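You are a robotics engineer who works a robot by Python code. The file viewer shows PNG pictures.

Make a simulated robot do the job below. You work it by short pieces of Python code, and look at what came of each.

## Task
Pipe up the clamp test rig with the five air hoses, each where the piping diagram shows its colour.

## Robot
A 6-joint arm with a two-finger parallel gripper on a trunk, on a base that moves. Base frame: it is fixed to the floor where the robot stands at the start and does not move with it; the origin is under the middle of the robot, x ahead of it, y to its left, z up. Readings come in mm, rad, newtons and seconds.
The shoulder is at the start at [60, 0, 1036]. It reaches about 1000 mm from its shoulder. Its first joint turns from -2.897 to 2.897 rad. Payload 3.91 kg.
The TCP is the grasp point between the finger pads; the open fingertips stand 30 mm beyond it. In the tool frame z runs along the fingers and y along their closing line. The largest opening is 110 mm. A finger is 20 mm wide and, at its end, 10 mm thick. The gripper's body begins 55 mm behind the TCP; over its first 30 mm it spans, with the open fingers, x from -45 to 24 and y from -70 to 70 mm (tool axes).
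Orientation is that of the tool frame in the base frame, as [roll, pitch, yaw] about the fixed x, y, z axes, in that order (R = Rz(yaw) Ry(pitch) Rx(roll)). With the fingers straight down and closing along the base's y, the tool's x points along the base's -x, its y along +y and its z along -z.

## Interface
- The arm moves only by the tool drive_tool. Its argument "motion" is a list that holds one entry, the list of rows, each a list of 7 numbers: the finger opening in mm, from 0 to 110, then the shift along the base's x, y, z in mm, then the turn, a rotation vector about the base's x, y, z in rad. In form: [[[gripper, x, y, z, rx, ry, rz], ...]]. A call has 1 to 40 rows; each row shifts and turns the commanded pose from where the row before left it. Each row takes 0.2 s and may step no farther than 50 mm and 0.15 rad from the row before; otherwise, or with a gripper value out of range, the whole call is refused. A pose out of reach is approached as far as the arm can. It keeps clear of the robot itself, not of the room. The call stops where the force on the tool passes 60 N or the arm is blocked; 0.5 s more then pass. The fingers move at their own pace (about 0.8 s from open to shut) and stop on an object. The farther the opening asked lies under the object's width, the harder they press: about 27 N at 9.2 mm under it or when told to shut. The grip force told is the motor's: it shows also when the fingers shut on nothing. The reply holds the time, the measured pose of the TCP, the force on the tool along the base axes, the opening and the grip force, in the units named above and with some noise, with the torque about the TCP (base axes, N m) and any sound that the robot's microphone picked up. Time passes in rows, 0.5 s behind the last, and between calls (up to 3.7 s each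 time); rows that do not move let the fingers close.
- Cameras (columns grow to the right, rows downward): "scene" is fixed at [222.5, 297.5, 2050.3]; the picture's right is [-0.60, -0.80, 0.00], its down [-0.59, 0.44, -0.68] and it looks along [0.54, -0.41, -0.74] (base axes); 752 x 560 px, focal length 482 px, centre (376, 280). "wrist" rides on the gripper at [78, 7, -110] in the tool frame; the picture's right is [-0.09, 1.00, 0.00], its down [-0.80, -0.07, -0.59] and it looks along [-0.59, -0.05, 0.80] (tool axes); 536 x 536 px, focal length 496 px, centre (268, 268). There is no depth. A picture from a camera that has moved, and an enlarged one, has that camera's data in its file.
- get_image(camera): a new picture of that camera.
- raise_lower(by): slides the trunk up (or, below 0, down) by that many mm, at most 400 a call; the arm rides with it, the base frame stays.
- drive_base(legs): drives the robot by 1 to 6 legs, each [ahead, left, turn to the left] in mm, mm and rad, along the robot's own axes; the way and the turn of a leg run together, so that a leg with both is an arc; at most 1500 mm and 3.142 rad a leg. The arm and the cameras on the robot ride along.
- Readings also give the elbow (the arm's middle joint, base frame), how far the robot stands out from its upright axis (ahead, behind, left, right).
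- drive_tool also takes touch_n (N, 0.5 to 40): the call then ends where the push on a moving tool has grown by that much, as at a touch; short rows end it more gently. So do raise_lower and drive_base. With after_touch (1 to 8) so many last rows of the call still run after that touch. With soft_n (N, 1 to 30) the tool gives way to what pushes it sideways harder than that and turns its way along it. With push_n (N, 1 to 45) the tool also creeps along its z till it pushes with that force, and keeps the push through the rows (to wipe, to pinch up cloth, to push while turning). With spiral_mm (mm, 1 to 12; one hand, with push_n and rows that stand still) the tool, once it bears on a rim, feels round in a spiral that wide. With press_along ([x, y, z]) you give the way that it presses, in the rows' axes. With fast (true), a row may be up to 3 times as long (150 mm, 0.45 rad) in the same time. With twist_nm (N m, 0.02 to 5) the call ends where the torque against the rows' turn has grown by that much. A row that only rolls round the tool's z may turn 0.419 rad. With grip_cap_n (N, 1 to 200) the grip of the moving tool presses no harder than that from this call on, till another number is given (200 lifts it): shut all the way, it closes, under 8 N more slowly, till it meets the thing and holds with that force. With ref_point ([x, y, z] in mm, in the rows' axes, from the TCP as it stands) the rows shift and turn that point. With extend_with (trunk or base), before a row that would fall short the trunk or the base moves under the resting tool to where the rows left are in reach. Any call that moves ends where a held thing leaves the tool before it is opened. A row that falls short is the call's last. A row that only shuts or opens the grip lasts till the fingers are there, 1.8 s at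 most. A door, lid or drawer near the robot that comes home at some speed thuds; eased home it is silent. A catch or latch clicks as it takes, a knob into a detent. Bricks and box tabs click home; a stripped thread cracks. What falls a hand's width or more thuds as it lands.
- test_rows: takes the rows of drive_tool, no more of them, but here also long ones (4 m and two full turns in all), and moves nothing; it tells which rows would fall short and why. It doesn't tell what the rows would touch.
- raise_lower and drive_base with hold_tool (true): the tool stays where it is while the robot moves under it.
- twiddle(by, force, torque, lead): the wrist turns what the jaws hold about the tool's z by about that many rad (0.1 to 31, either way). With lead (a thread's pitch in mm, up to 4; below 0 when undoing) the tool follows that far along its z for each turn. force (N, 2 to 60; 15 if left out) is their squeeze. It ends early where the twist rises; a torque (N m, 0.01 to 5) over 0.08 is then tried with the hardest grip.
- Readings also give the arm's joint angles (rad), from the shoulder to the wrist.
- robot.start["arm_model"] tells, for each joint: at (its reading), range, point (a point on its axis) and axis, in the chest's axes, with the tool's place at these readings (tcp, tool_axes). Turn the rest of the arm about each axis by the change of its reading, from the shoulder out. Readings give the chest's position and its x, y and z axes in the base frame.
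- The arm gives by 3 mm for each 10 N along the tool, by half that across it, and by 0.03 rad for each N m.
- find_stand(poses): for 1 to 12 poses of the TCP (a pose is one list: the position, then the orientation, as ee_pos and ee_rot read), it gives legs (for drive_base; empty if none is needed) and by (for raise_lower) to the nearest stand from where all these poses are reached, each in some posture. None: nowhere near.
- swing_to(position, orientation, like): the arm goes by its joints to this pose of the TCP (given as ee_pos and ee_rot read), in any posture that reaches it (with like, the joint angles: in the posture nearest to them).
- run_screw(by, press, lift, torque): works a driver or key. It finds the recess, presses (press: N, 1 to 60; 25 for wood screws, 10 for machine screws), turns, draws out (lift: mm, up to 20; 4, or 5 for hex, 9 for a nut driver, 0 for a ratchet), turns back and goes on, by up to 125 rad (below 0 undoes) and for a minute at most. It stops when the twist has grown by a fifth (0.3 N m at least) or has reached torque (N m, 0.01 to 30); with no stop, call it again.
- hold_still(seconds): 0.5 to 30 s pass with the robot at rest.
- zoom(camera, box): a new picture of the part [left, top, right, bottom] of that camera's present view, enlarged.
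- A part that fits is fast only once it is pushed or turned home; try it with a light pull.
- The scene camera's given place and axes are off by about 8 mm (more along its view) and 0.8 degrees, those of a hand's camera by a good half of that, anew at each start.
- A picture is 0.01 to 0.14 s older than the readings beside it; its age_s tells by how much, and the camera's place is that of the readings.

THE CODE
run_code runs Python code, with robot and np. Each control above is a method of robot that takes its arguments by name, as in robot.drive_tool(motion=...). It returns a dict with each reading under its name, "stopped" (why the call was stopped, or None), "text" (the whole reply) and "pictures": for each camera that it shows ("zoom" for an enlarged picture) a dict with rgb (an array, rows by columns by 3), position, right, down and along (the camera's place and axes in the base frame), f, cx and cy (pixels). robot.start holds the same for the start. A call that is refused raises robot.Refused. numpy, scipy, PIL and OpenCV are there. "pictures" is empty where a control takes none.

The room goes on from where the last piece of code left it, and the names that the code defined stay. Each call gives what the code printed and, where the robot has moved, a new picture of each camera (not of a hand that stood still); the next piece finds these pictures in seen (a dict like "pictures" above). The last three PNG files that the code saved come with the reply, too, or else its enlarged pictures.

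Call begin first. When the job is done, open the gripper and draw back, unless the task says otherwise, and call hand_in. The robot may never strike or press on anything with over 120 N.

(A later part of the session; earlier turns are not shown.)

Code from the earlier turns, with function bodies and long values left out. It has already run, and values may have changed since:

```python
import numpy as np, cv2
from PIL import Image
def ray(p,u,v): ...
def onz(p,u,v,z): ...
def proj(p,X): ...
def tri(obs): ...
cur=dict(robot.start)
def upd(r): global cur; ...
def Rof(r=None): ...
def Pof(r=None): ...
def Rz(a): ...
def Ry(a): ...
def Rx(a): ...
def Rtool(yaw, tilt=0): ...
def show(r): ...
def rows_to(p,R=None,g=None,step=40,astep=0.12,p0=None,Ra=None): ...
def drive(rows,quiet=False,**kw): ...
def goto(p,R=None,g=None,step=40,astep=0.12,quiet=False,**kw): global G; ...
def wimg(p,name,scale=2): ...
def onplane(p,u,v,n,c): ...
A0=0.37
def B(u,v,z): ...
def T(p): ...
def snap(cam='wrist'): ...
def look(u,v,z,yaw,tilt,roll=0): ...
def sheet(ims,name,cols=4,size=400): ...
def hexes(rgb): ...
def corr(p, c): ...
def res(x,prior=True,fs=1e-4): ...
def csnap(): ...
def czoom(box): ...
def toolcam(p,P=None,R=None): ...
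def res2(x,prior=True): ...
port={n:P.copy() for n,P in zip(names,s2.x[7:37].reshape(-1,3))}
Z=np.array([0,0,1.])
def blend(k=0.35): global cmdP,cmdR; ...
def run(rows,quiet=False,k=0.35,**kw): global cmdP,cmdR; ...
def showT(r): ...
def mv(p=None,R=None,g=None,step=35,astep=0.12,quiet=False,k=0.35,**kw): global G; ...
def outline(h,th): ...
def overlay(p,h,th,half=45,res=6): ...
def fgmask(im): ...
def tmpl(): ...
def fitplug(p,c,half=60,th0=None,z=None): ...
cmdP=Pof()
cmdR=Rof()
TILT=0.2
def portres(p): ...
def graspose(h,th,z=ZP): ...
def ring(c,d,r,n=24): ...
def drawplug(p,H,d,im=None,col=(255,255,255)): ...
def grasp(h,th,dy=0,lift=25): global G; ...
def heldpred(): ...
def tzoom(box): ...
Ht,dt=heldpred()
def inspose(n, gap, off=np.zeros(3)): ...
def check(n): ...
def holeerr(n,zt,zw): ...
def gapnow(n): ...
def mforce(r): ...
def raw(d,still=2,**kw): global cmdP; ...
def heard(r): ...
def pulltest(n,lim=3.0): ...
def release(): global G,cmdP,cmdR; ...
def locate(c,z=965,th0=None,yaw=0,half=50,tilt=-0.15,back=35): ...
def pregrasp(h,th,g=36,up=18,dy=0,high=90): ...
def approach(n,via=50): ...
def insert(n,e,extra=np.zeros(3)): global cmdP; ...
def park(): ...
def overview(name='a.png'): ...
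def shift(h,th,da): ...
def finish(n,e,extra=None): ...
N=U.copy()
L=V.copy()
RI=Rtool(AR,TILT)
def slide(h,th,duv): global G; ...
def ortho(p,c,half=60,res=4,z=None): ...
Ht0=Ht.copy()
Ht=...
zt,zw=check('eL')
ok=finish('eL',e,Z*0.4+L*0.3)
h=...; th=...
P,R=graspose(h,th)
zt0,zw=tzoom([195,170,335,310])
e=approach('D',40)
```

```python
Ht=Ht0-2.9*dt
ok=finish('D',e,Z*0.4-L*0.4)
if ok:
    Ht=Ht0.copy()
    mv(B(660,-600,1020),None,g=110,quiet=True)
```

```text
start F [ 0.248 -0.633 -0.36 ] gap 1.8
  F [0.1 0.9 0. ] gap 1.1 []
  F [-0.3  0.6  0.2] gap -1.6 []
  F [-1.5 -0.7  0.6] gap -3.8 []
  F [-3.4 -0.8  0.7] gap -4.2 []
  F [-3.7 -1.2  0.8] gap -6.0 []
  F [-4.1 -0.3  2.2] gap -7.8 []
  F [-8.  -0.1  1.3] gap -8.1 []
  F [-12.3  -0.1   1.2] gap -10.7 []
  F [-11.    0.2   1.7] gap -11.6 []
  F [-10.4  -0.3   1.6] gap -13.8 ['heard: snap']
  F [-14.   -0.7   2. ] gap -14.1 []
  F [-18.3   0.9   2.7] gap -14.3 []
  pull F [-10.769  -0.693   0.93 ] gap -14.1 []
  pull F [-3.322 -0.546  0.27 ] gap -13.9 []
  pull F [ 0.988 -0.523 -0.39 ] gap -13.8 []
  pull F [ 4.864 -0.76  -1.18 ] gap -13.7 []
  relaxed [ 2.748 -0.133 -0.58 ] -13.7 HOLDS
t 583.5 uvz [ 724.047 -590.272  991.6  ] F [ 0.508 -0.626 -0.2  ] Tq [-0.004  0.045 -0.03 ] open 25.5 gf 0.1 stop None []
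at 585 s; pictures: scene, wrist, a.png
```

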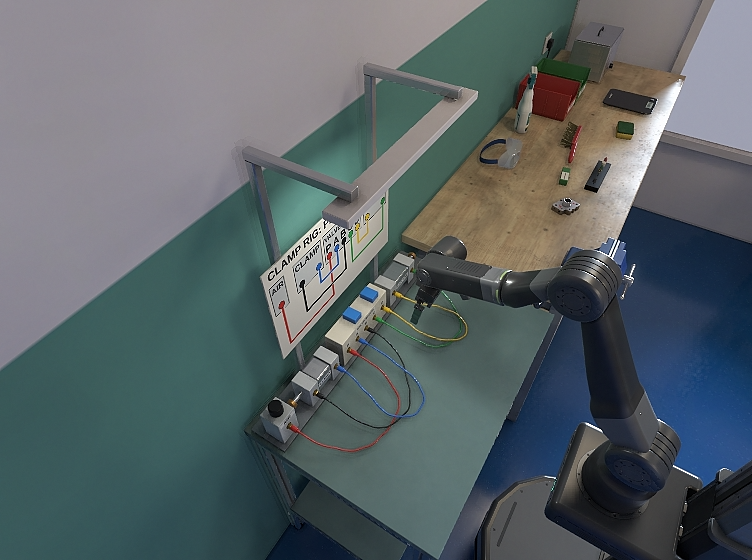

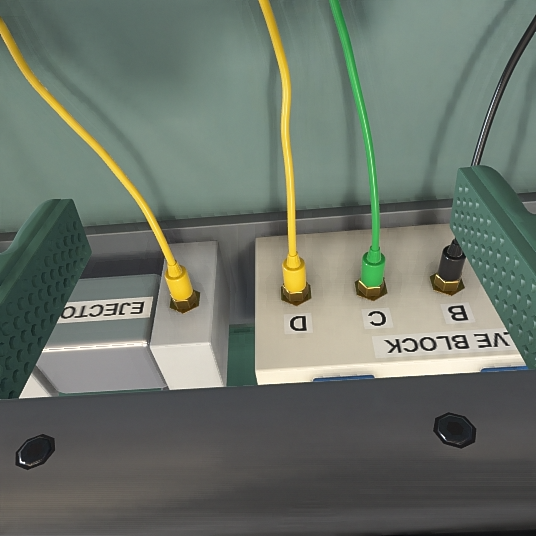

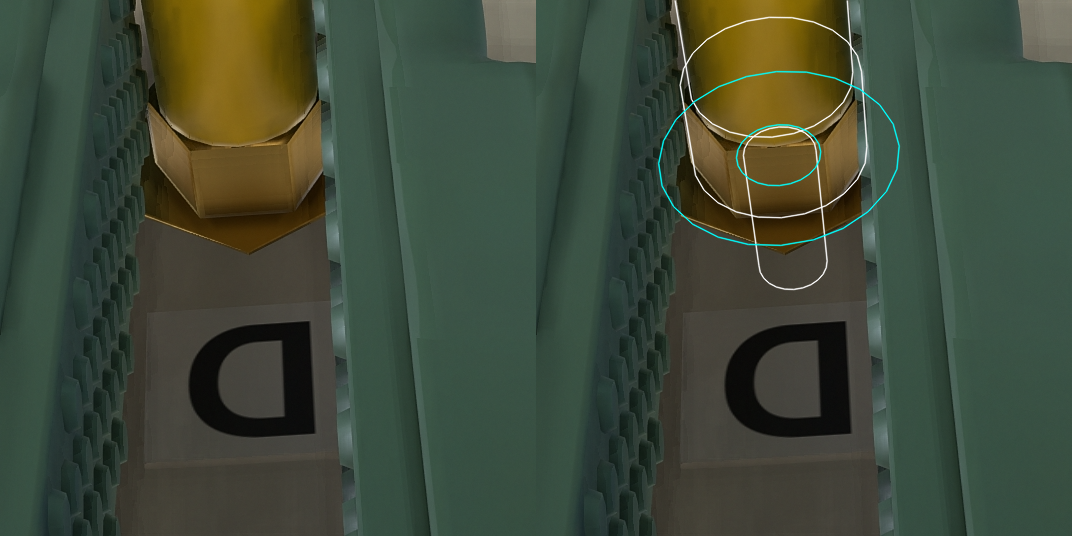

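```python
ims=[]
for v,ns in [(-715,['eR','eL']),(-565,['D','C']),(-470,['B','A','P']),(-310,['cR','cL']),(-200,['AIR'])]:
    mv(B(735,v,1030),Rtool(A0,0.1),quiet=True)
    for n in ns:
        q=proj(csnap(),port[n]-N*8);z=czoom([q[0]-45,q[1]-45,q[0]+45,q[1]+45]);im=np.ascontiguousarray(z['rgb'][::-1,::-1])
        cv2.putText(im,n,(10,50),cv2.FONT_HERSHEY_SIMPLEX,1.6,(255,255,255),3);ims.append(im)
sheet(ims[::-1],'a.png',5,320)
mv(B(560,-350,1080),None,quiet=True)
mv(B(400,-600,1150),Rtool(A0,0.2),g=110)
upd(robot.hold_still(seconds=3))
Image.fromarray(robot.zoom(camera='scene',box=[245,215,505,470])['pictures']['zoom']['rgb']).save('b.png')
```

```text
t 597.2 uvz [ 399.535 -598.157 1150.1  ] F [0.145 0.373 0.   ] Tq [-0.024  0.02  -0.01 ] open 110.0 gf 0.1 stop None []
at 600 s; pictures: scene, wrist, a.png, b.png
```

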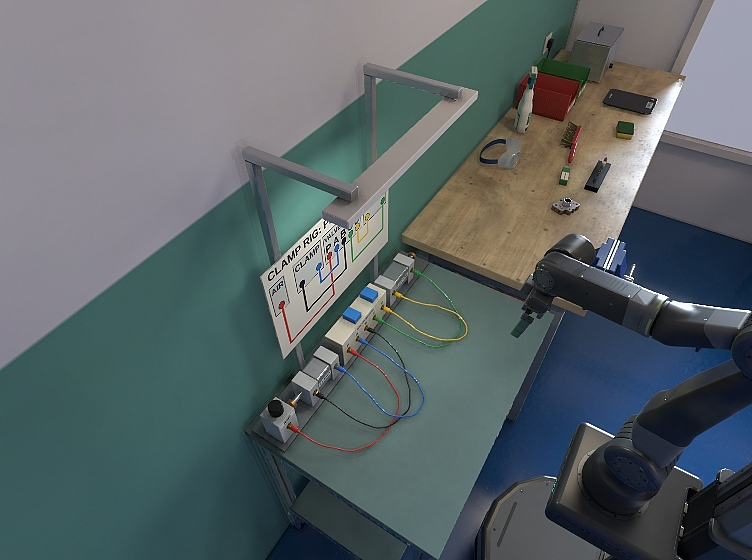

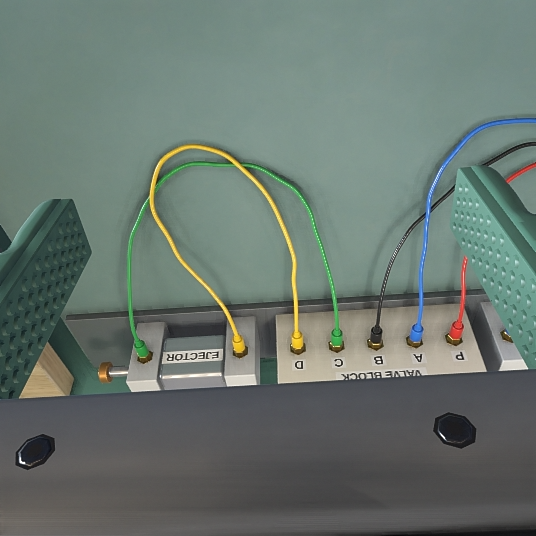

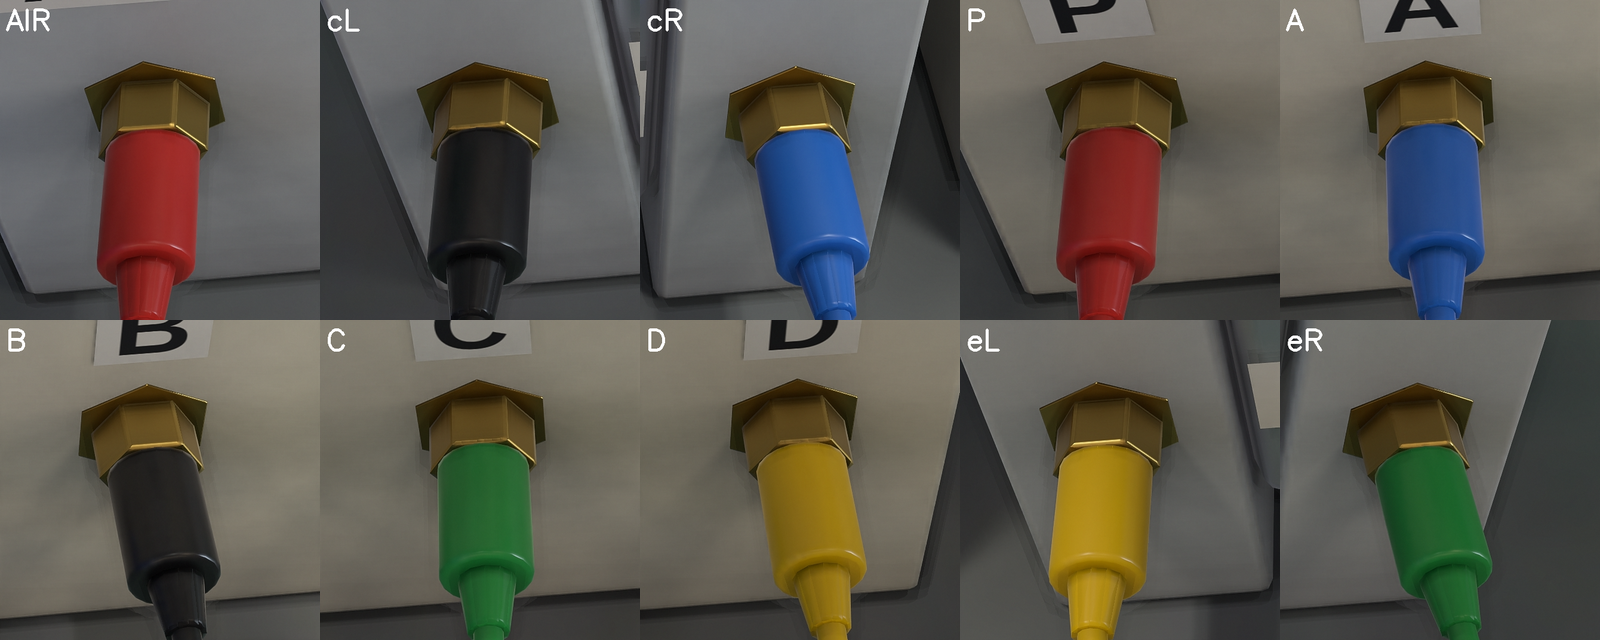

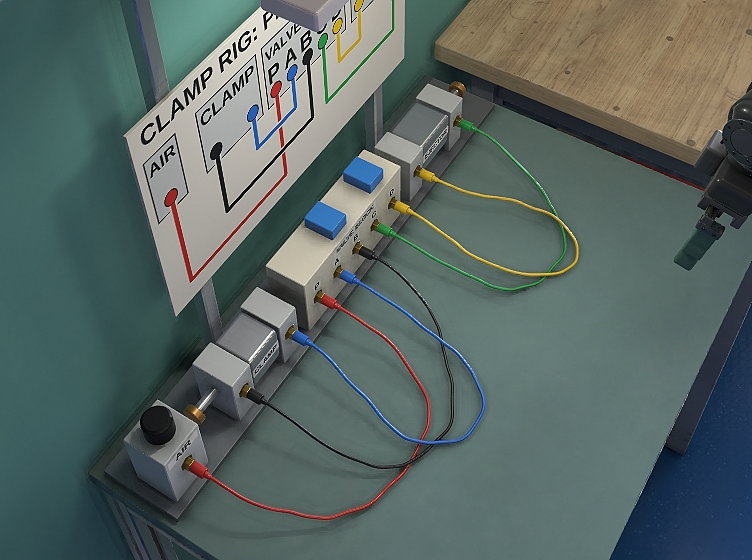

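Request:
hand_in()

```text
Handed in.
```

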